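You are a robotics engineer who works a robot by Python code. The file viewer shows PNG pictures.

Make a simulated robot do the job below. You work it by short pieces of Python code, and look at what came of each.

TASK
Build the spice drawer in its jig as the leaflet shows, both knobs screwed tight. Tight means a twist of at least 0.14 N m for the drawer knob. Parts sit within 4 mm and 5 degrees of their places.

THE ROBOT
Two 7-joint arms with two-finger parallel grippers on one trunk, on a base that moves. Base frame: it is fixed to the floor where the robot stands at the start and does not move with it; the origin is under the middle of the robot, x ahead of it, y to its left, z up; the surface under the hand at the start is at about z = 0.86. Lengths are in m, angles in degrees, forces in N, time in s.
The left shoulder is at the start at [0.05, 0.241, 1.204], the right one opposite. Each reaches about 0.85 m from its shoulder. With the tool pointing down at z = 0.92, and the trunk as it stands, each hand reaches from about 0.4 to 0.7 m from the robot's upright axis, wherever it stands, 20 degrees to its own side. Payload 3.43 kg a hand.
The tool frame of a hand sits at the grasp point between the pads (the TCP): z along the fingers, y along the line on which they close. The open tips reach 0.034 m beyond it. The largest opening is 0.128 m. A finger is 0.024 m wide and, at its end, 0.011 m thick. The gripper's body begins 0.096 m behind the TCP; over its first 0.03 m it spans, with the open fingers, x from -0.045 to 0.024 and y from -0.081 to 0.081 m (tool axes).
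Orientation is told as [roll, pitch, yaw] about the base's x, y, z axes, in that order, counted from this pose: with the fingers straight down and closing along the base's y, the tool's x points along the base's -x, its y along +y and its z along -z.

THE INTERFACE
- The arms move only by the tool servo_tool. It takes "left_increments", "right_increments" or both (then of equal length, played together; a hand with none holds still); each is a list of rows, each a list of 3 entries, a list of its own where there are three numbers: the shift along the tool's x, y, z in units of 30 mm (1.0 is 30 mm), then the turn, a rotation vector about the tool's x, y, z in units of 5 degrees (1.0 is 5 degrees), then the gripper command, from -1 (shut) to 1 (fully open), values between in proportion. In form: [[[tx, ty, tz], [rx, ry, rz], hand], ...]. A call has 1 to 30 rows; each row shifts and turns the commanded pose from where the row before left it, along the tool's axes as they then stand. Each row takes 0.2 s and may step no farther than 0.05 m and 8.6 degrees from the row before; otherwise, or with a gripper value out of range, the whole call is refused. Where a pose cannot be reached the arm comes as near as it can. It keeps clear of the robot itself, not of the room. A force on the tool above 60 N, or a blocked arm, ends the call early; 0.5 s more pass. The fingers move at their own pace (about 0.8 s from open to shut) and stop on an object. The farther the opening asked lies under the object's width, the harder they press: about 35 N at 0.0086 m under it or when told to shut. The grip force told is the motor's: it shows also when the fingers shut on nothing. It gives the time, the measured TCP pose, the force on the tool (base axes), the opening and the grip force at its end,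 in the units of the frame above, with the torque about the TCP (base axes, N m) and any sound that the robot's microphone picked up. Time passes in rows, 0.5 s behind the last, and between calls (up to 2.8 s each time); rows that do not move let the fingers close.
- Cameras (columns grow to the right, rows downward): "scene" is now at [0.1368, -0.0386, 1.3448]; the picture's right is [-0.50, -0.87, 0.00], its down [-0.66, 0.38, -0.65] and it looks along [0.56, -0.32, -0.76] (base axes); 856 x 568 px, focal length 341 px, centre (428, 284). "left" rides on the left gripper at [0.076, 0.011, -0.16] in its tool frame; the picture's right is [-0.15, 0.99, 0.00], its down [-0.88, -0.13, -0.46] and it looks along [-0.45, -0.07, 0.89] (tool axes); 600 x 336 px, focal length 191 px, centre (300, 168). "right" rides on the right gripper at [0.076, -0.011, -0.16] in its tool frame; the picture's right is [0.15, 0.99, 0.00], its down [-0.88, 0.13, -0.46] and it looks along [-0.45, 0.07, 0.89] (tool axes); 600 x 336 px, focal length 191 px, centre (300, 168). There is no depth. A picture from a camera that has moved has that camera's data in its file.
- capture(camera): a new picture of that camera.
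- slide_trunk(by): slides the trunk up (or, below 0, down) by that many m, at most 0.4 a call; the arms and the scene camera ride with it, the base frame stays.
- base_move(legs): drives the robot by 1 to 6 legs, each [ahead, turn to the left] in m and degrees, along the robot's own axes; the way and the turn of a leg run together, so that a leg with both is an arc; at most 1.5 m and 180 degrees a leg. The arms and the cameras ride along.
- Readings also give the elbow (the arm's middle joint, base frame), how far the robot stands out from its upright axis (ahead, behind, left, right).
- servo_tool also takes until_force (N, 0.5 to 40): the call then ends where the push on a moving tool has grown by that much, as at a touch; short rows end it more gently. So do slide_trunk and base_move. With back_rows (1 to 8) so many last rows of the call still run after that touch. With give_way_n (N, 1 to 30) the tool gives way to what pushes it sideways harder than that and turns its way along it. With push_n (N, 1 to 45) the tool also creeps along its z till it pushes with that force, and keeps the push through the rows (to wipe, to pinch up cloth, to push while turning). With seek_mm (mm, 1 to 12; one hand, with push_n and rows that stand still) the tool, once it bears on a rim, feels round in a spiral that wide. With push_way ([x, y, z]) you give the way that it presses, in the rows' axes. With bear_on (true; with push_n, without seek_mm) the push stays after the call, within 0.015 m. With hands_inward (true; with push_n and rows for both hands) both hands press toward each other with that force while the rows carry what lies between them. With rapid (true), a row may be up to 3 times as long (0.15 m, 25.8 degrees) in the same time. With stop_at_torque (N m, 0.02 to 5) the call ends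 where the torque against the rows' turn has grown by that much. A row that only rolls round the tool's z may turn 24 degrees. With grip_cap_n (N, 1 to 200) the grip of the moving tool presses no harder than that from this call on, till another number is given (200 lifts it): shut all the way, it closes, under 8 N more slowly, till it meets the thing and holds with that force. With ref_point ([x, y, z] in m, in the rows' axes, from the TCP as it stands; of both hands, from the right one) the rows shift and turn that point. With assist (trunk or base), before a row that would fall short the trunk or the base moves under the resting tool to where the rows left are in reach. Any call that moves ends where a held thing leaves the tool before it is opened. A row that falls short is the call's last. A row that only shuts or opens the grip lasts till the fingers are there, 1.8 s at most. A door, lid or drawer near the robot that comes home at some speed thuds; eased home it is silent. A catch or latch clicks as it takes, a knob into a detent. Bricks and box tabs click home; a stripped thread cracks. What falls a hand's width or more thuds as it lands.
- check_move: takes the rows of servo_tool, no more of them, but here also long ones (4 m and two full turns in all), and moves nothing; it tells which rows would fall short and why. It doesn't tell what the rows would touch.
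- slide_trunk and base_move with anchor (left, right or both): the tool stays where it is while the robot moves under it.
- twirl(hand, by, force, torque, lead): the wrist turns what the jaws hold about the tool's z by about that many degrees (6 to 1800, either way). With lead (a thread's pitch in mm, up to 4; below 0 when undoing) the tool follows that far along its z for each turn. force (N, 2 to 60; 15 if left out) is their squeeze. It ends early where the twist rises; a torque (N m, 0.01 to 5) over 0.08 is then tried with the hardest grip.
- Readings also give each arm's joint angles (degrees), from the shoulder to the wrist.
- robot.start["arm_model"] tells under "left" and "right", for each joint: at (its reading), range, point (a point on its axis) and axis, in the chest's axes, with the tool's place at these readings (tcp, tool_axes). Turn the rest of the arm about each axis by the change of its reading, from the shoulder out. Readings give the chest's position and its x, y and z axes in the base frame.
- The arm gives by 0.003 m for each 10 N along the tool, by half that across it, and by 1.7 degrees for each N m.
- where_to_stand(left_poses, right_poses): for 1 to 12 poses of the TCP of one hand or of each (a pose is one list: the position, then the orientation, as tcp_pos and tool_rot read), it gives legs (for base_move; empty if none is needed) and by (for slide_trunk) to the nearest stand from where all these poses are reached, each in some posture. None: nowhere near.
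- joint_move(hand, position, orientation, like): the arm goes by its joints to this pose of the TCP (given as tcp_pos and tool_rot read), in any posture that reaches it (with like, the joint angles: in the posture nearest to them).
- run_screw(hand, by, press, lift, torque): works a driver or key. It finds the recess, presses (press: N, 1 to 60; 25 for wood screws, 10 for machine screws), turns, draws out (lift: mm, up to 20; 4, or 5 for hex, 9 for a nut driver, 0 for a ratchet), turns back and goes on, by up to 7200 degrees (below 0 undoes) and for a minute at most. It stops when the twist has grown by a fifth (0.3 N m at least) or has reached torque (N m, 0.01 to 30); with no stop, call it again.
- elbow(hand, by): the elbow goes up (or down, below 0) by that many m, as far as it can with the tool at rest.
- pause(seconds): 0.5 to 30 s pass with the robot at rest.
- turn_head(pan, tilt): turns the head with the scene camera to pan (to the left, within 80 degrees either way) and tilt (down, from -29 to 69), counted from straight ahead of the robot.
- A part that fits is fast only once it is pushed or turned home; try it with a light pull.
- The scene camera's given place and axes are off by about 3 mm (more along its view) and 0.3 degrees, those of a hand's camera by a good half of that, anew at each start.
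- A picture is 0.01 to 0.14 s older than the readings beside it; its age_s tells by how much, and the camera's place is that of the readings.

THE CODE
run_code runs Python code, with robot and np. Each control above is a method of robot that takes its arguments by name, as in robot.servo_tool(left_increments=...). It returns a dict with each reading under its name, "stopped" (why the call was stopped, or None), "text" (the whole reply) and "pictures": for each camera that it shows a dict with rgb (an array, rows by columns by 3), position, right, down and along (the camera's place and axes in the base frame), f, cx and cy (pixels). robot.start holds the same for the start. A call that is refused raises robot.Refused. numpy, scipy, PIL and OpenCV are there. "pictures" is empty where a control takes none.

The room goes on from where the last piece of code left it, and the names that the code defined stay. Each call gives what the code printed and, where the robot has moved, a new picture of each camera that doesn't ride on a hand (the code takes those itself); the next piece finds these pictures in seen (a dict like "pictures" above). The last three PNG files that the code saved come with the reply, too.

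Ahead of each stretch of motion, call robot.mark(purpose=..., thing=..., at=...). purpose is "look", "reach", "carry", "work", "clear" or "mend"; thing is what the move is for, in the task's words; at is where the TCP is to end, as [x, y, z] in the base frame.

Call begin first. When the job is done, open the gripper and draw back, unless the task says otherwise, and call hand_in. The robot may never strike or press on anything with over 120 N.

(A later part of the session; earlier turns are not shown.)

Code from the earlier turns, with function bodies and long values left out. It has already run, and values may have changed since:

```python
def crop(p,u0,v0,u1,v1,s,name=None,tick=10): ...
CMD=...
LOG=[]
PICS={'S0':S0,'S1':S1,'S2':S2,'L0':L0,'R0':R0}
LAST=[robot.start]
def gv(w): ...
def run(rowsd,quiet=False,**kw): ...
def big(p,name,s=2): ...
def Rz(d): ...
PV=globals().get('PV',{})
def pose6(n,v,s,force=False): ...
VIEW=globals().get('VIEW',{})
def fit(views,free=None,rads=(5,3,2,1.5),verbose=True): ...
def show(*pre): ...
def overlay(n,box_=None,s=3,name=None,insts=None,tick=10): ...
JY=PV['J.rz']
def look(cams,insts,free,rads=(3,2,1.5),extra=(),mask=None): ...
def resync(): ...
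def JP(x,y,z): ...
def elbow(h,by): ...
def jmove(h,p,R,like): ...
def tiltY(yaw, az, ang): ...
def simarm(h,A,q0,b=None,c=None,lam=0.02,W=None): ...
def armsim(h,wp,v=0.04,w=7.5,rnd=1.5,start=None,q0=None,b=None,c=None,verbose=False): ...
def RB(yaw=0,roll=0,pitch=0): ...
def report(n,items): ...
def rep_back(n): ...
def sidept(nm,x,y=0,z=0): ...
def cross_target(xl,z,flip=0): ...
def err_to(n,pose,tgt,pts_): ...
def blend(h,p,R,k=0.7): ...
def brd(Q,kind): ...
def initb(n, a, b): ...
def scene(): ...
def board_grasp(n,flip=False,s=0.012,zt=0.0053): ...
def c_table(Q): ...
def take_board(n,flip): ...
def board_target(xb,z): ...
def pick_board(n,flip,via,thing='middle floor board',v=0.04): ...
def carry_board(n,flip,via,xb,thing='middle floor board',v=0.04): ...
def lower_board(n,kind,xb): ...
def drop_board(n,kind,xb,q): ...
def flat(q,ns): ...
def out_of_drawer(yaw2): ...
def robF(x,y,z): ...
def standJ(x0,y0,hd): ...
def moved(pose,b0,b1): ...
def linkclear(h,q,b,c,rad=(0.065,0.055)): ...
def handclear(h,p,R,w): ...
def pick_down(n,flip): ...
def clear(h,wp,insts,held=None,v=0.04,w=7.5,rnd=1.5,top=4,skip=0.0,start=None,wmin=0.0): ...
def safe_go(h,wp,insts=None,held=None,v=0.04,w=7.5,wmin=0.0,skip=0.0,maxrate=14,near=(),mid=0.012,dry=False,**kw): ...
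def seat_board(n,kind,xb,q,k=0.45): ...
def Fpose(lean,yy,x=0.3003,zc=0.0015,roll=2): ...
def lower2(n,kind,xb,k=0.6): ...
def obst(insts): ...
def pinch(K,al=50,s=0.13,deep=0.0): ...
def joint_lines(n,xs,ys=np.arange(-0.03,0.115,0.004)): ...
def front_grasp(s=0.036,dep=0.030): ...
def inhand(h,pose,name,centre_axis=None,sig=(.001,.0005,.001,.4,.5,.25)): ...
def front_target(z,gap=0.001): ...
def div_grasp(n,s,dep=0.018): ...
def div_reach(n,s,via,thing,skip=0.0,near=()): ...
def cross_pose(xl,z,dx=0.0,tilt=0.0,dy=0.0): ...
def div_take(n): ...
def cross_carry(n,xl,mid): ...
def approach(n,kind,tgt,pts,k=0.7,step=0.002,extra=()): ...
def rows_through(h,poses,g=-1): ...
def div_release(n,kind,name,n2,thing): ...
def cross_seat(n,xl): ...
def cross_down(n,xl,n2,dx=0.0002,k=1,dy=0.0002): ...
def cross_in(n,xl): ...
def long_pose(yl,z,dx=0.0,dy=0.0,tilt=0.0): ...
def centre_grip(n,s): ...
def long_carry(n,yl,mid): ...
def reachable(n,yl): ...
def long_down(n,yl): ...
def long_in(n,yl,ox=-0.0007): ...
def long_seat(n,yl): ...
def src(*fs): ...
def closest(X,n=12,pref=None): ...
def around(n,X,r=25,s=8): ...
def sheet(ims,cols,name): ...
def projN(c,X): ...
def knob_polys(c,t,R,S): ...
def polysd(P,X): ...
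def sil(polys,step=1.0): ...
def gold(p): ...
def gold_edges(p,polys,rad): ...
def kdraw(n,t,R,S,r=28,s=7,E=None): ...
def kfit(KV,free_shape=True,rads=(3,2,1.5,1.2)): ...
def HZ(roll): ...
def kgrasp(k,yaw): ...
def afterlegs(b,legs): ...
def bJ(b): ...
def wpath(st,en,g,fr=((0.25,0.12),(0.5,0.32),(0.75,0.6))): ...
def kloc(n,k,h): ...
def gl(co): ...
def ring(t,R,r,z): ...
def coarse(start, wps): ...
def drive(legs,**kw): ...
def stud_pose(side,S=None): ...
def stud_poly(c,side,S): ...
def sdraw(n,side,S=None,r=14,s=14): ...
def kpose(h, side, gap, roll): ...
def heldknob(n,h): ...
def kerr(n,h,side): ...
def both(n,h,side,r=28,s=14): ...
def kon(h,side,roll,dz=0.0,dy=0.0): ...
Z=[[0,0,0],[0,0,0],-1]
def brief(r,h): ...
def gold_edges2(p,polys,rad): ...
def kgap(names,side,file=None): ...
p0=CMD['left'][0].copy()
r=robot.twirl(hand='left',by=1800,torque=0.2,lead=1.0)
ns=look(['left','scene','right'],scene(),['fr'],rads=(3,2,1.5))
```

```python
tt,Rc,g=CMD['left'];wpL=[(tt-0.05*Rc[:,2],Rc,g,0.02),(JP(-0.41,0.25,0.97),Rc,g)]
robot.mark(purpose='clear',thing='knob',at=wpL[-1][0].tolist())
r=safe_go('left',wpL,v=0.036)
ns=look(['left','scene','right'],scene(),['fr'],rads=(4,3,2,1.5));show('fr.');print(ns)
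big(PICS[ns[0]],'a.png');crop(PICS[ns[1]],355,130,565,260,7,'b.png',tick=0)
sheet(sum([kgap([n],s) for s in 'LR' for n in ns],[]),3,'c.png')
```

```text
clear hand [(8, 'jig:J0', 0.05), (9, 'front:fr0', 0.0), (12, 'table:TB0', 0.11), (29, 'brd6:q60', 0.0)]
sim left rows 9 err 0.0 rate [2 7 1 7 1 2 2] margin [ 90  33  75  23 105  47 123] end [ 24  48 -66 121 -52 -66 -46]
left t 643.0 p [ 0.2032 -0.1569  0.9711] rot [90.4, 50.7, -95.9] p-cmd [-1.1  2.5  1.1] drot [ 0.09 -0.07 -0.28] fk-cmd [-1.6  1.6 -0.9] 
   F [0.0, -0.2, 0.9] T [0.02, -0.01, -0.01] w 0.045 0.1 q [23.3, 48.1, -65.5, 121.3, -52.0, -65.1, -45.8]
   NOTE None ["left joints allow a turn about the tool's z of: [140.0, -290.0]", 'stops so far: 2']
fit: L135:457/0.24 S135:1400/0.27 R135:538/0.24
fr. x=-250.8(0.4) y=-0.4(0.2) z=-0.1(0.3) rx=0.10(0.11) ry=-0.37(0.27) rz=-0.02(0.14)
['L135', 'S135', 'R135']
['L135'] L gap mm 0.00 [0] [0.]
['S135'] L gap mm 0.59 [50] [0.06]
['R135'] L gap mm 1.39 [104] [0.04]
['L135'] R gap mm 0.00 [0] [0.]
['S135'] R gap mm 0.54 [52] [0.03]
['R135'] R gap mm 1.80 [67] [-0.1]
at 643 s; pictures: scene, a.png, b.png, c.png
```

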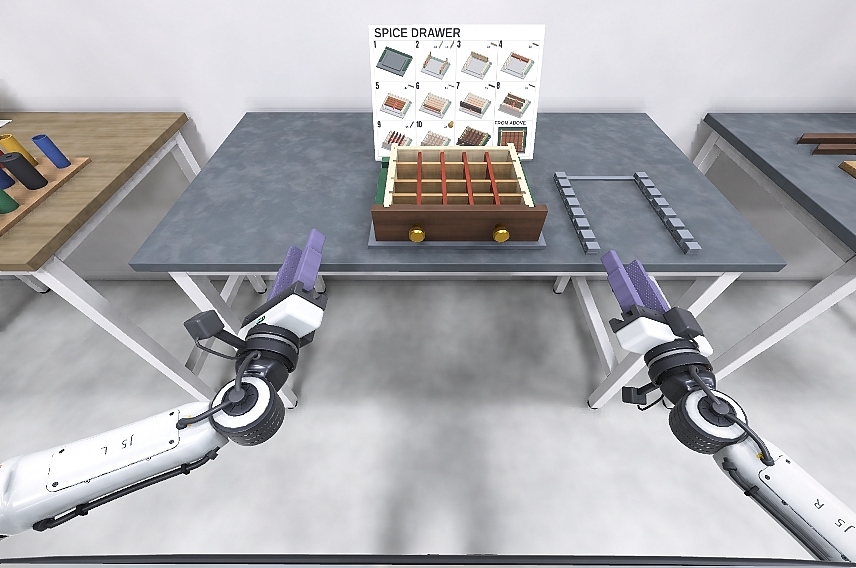

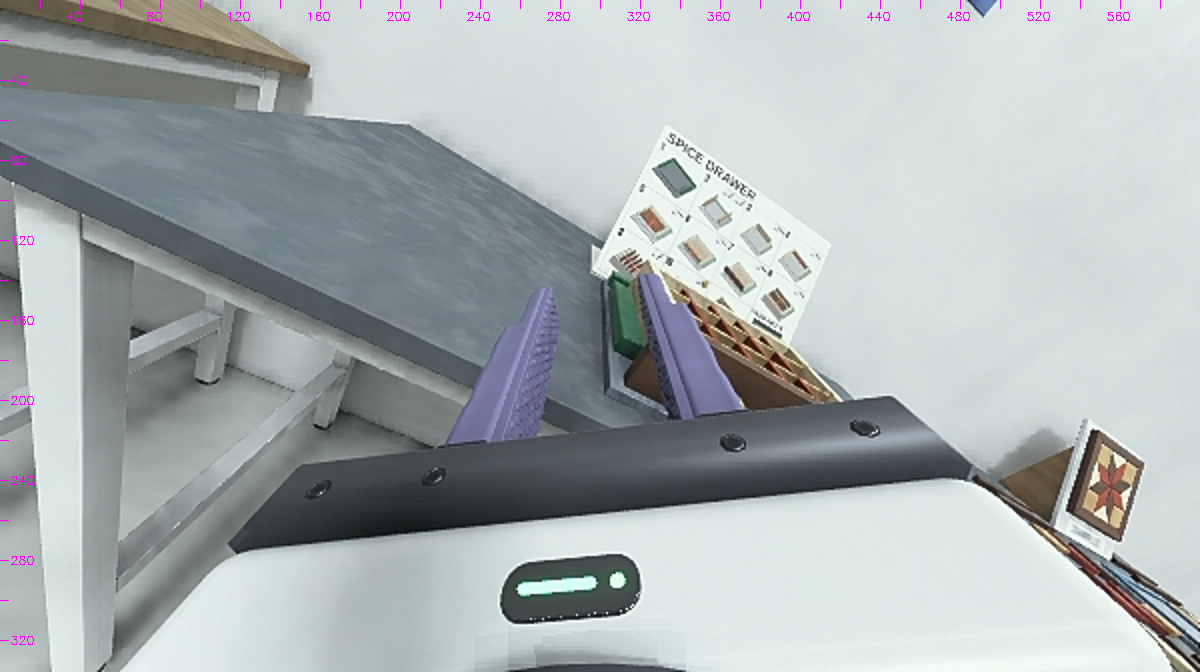

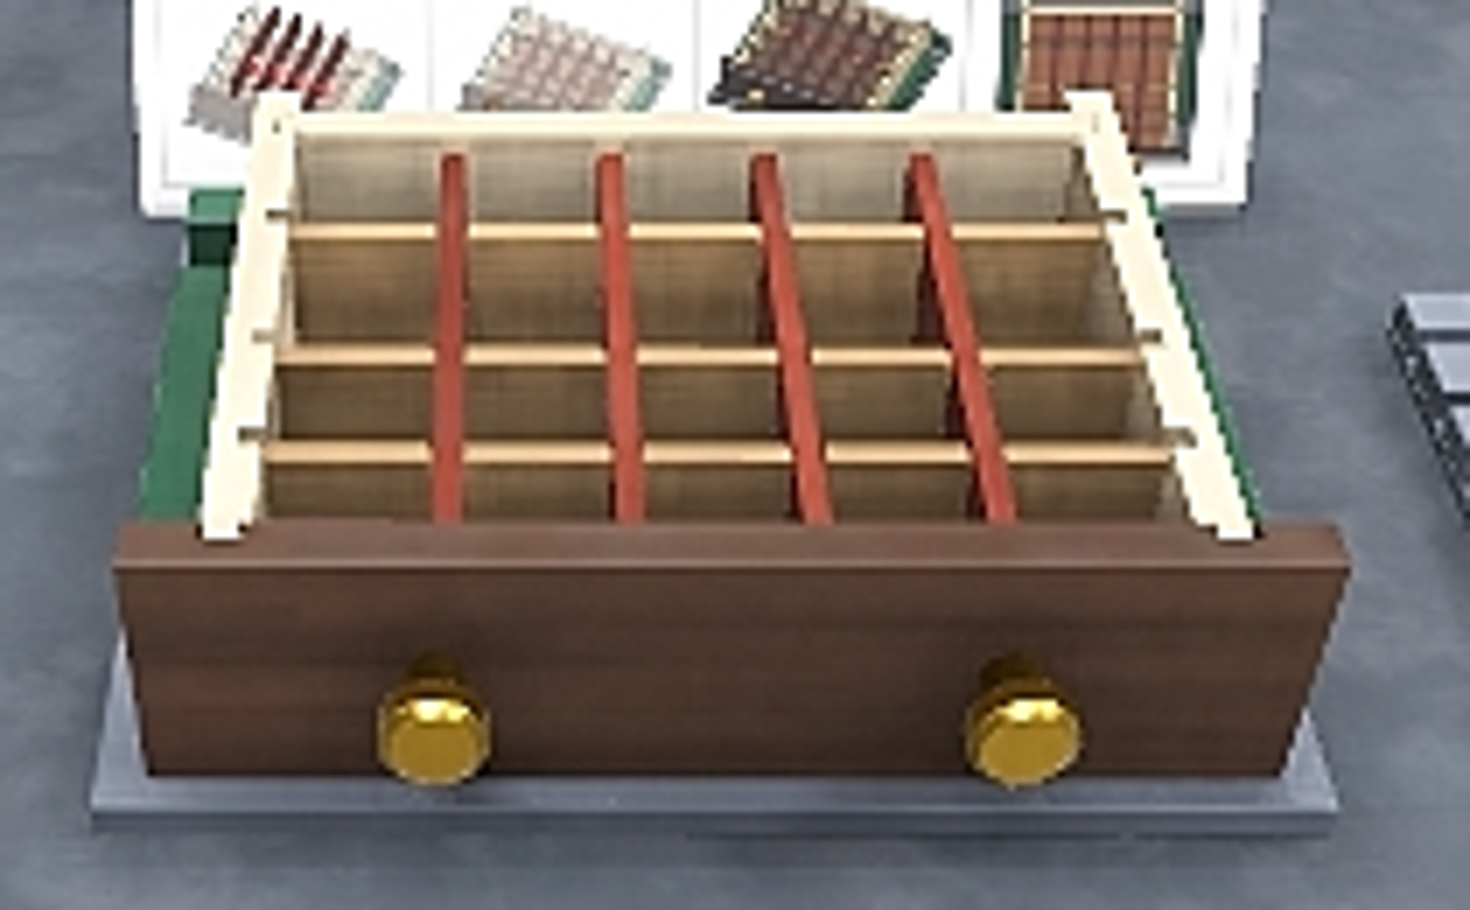

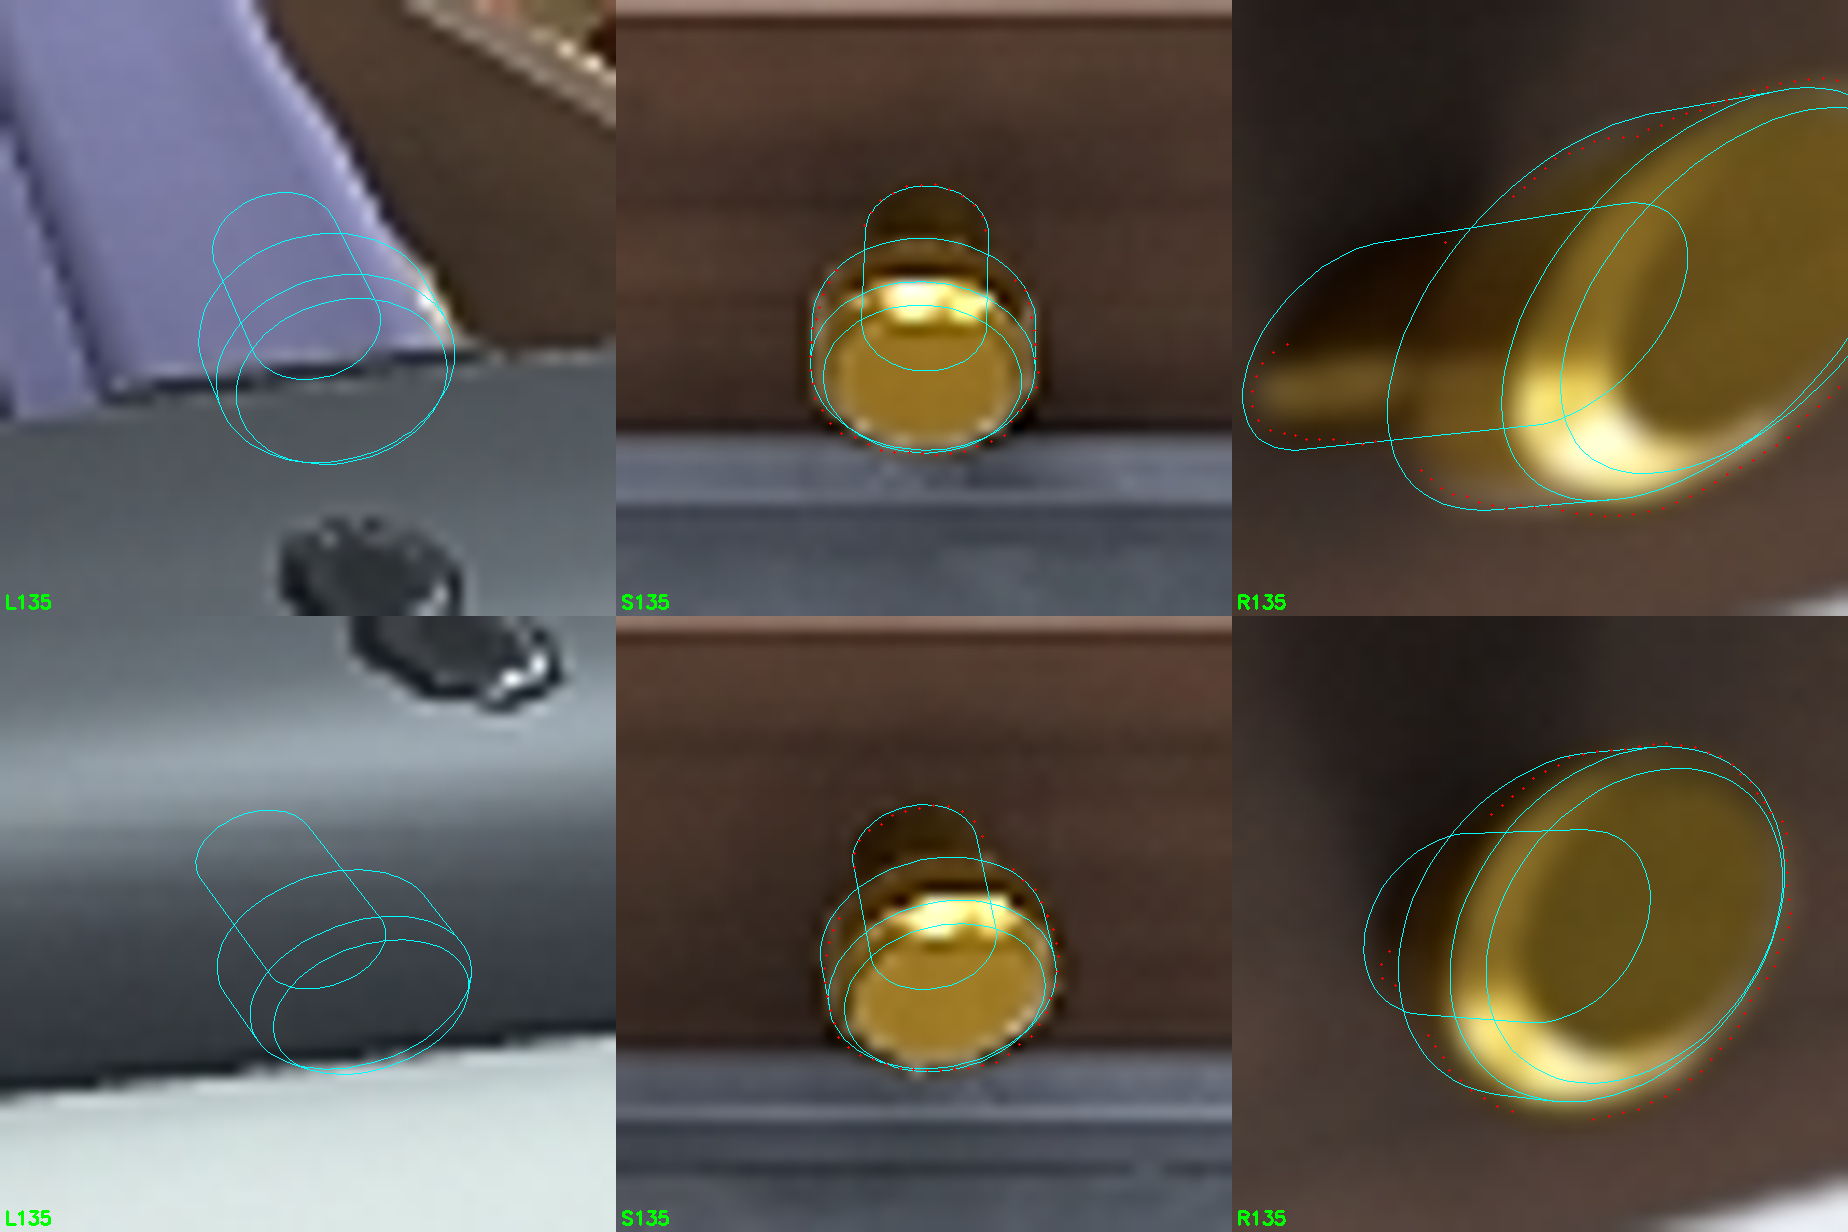

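```python
parts=['sR','sL','bk','fr','c1','c2','c3','l1','l2','l3','l4']
old={n:np.array([PV[n+'.'+k] for k in('x','y','z','rx','ry','rz')]) for n in parts+['K1']}
for n in parts+['K1']: pose6(n,old[n],[.0015,.0015,.002,.5,.5,.5] if n!='K1' else [.01,.01,0,0,0,2],True)
ns2=look(['left','scene','right'],scene(),parts+['K1'],rads=(2.5,2,1.5),extra=['S135','L135'])
for n in parts+['K1']:
    v=np.array([PV[n+'.'+k] for k in('x','y','z','rx','ry','rz')]);print(n,np.round(v[:3]*1e3,1),np.round(v[3:],1),'change mm',np.round((v-old[n])[:3]*1e3,1))
crop(PICS['S122'],40,190,430,560,3,'a.png',tick=0);crop(PICS['S121'],225,85,535,480,3,'b.png',tick=0)
crop(PICS[ns2[0]],290,110,440,220,8,'c.png',tick=0)
print(LAST[0]['left_grip_width'],LAST[0]['right_grip_width'],[ (i,l[1].get('sound')) for i,l in enumerate(LOG) if any('sound' in k or 'heard' in k for k in l[1])][-10:])
```

```text
fit: L136:404/0.30 S136:1423/0.22 R136:552/0.26 S135:1423/0.23 L135:458/0.25
sR [  -1.4 -138.2   -0.1] [-0.2 -0.3  0.1] change mm [-0.5 -0.4 -0.1]
sL [ -0.8 137.5   0.1] [-0.  -0.   0.1] change mm [-0.1 -0.   0.1]
bk [-23.   -1.1  -0.3] [-0.1 -0.1 -0.2] change mm [ 0.9 -0.  -0.3]
fr [-250.8   -0.4    0.3] [ 0.1 -0.8 -0. ] change mm [-0.   0.1  0.4]
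c1 [-80.2  -0.7  18.6] [ 0.1  0.  -0. ] change mm [ 0.6 -0.3 -0. ]
c2 [-151.1   -0.2   15.6] [ 0.3  0.1 -0.2] change mm [-0.3 -0.  -2.9]
c3 [-200.4   -0.8   17.9] [ 0.   0.1 -0.1] change mm [ 0.1 -0.4 -0. ]
l1 [-140.3   77.    17.8] [-0.  -0.   0.3] change mm [-0.  -0.7  0.1]
l2 [-139.4   24.9   16.8] [-0.  -0.3  0.3] change mm [ 0.9 -0.5 -1. ]
l3 [-140.9  -26.7   18.2] [0.  0.  0.4] change mm [ 0.1 -0.6  0.4]
l4 [-140.7  -78.9   18.6] [0.1 0.1 0.2] change mm [ 0.2 -0.3  0.8]
K1 [ 56.8 -11.1 -12.4] [0.  0.  0.3] change mm [0.4 0.5 0. ]
0.045 0.045 []
at 643 s; pictures: a.png, b.png, c.png
```

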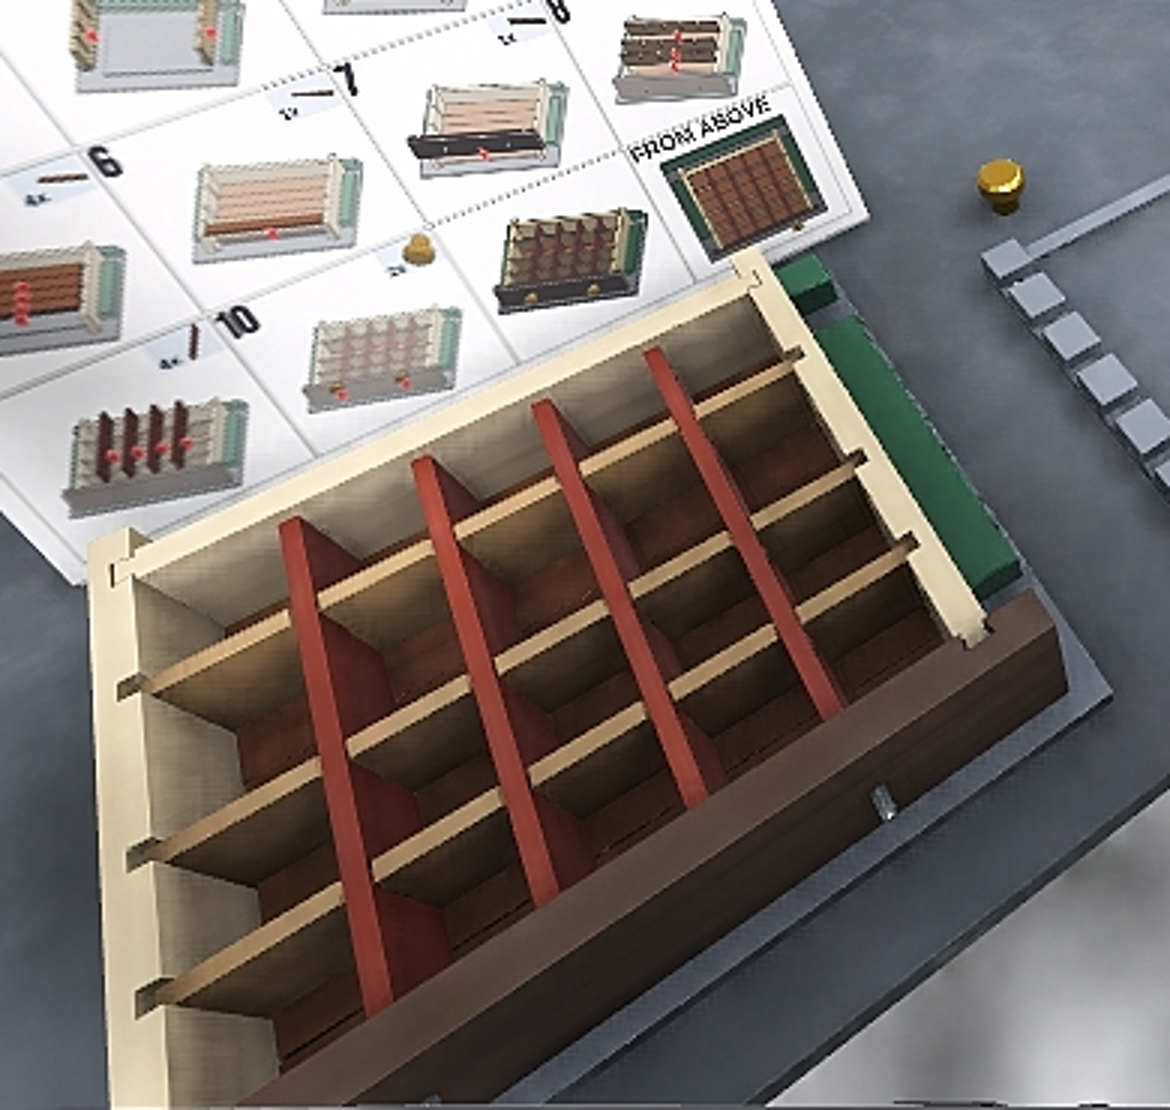

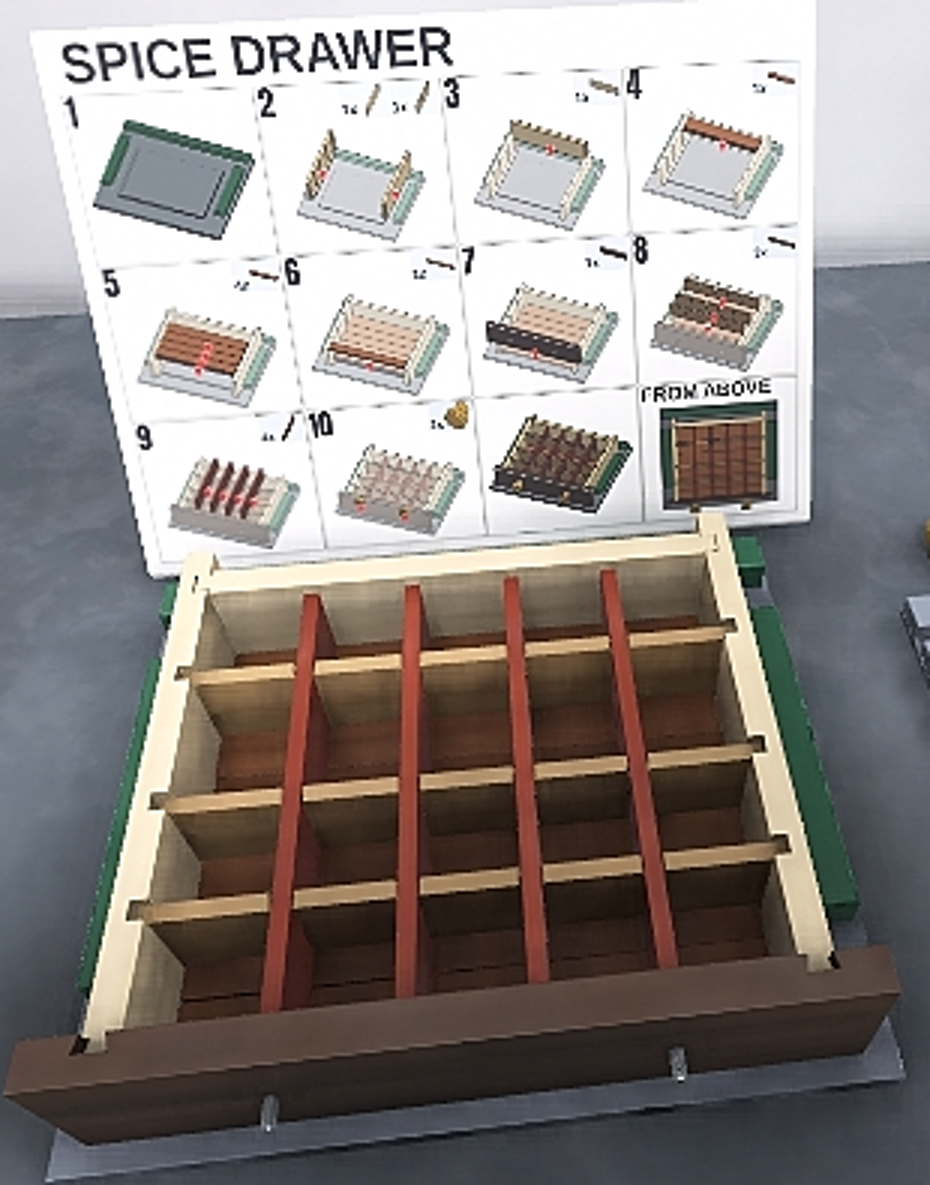

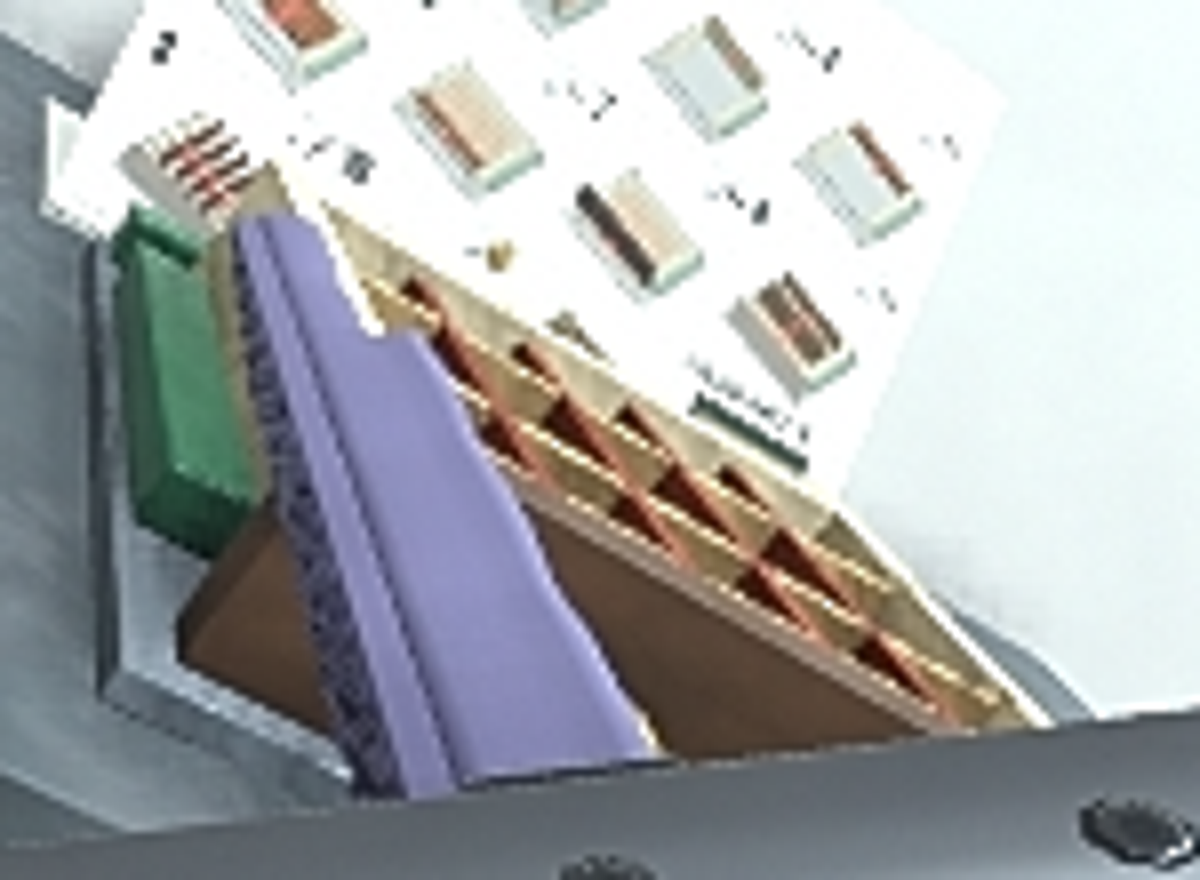

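```python
pose6('c2',old['c2'],[.0015,.0015,.002,.5,.5,.5],True)
for n in ['S135','S136','L135','L136']: VIEW[n]=scene()
fit(['S135','S136'],free=['c2'],rads=(1.5,1.2));show('c2.')
overlay('S136',(375,140,545,215),8,'a.png');overlay('L136',(325,135,425,205),12,'b.png')
print([k for k in PV if k.startswith('K') and k.endswith(('.x','.y','.rz'))]);show('K')
```

```text
fit: S135:1416/0.23 S136:1417/0.22
c2. x=-151.3(1.3) y=-0.9(0.4) z=18.5(2.0) rx=0.02(0.48) ry=0.09(0.50) rz=-0.08(0.49)
['K1.x', 'K1.y', 'K1.rz', 'K0.x', 'K0.y', 'K0.rz']
K 1.x=56.8(0.6) 1.y=-11.1(0.3) 1.z=-12.4(0.0) 1.rx=0.00(0.00) 1.ry=0.00(0.00) 1.rz=0.33(0.13) 0.x=55.1(0.5) 0.y=-10.5(0.2) 0.z=-12.4(0.0) 0.rx=0.00(0.00) 0.ry=0.00(0.00) 0.rz=0.59(0.10)
at 643 s; pictures: a.png, b.png
```

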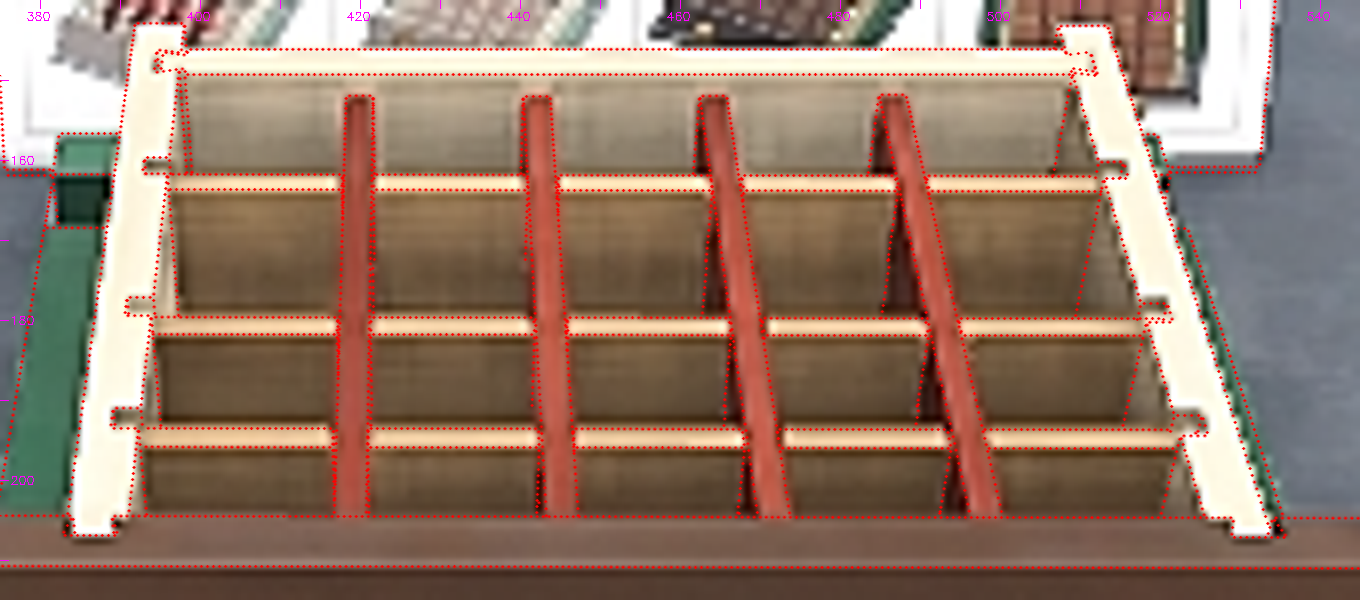

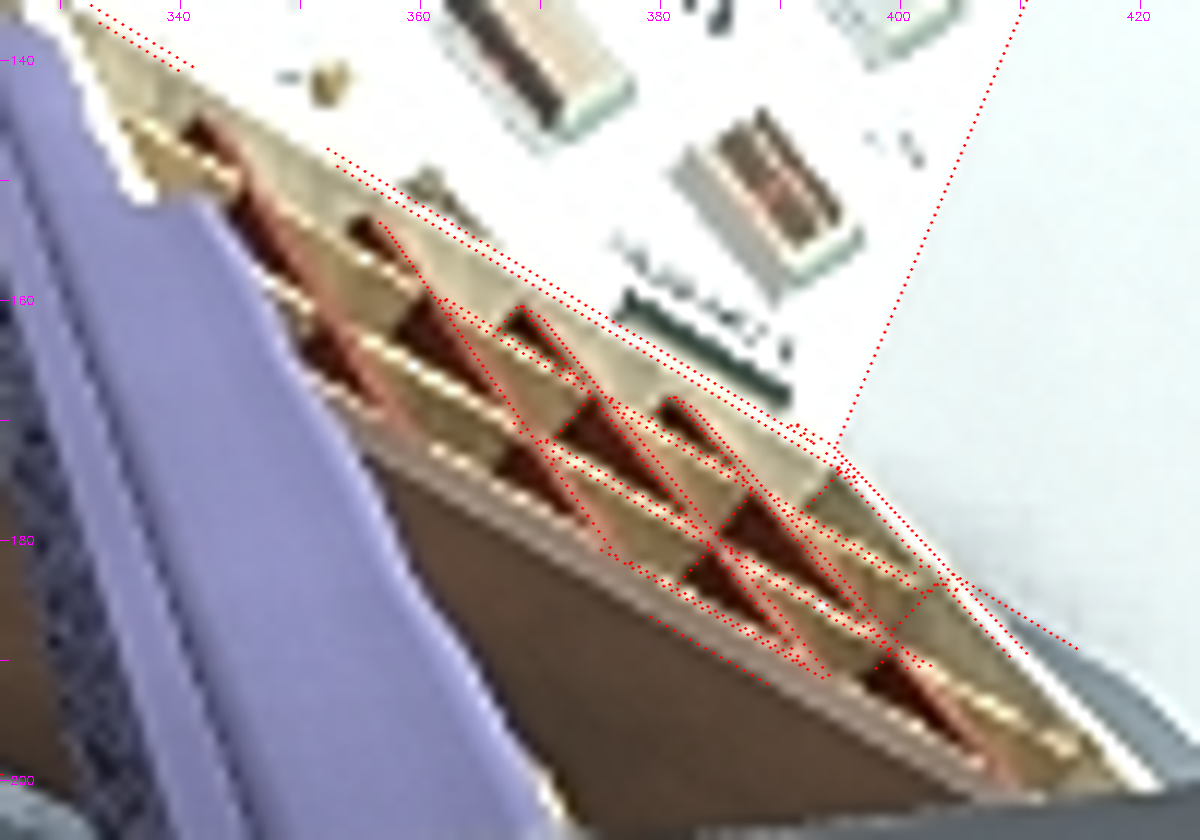

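Request:
hand_in()

```text
Handed in.
```

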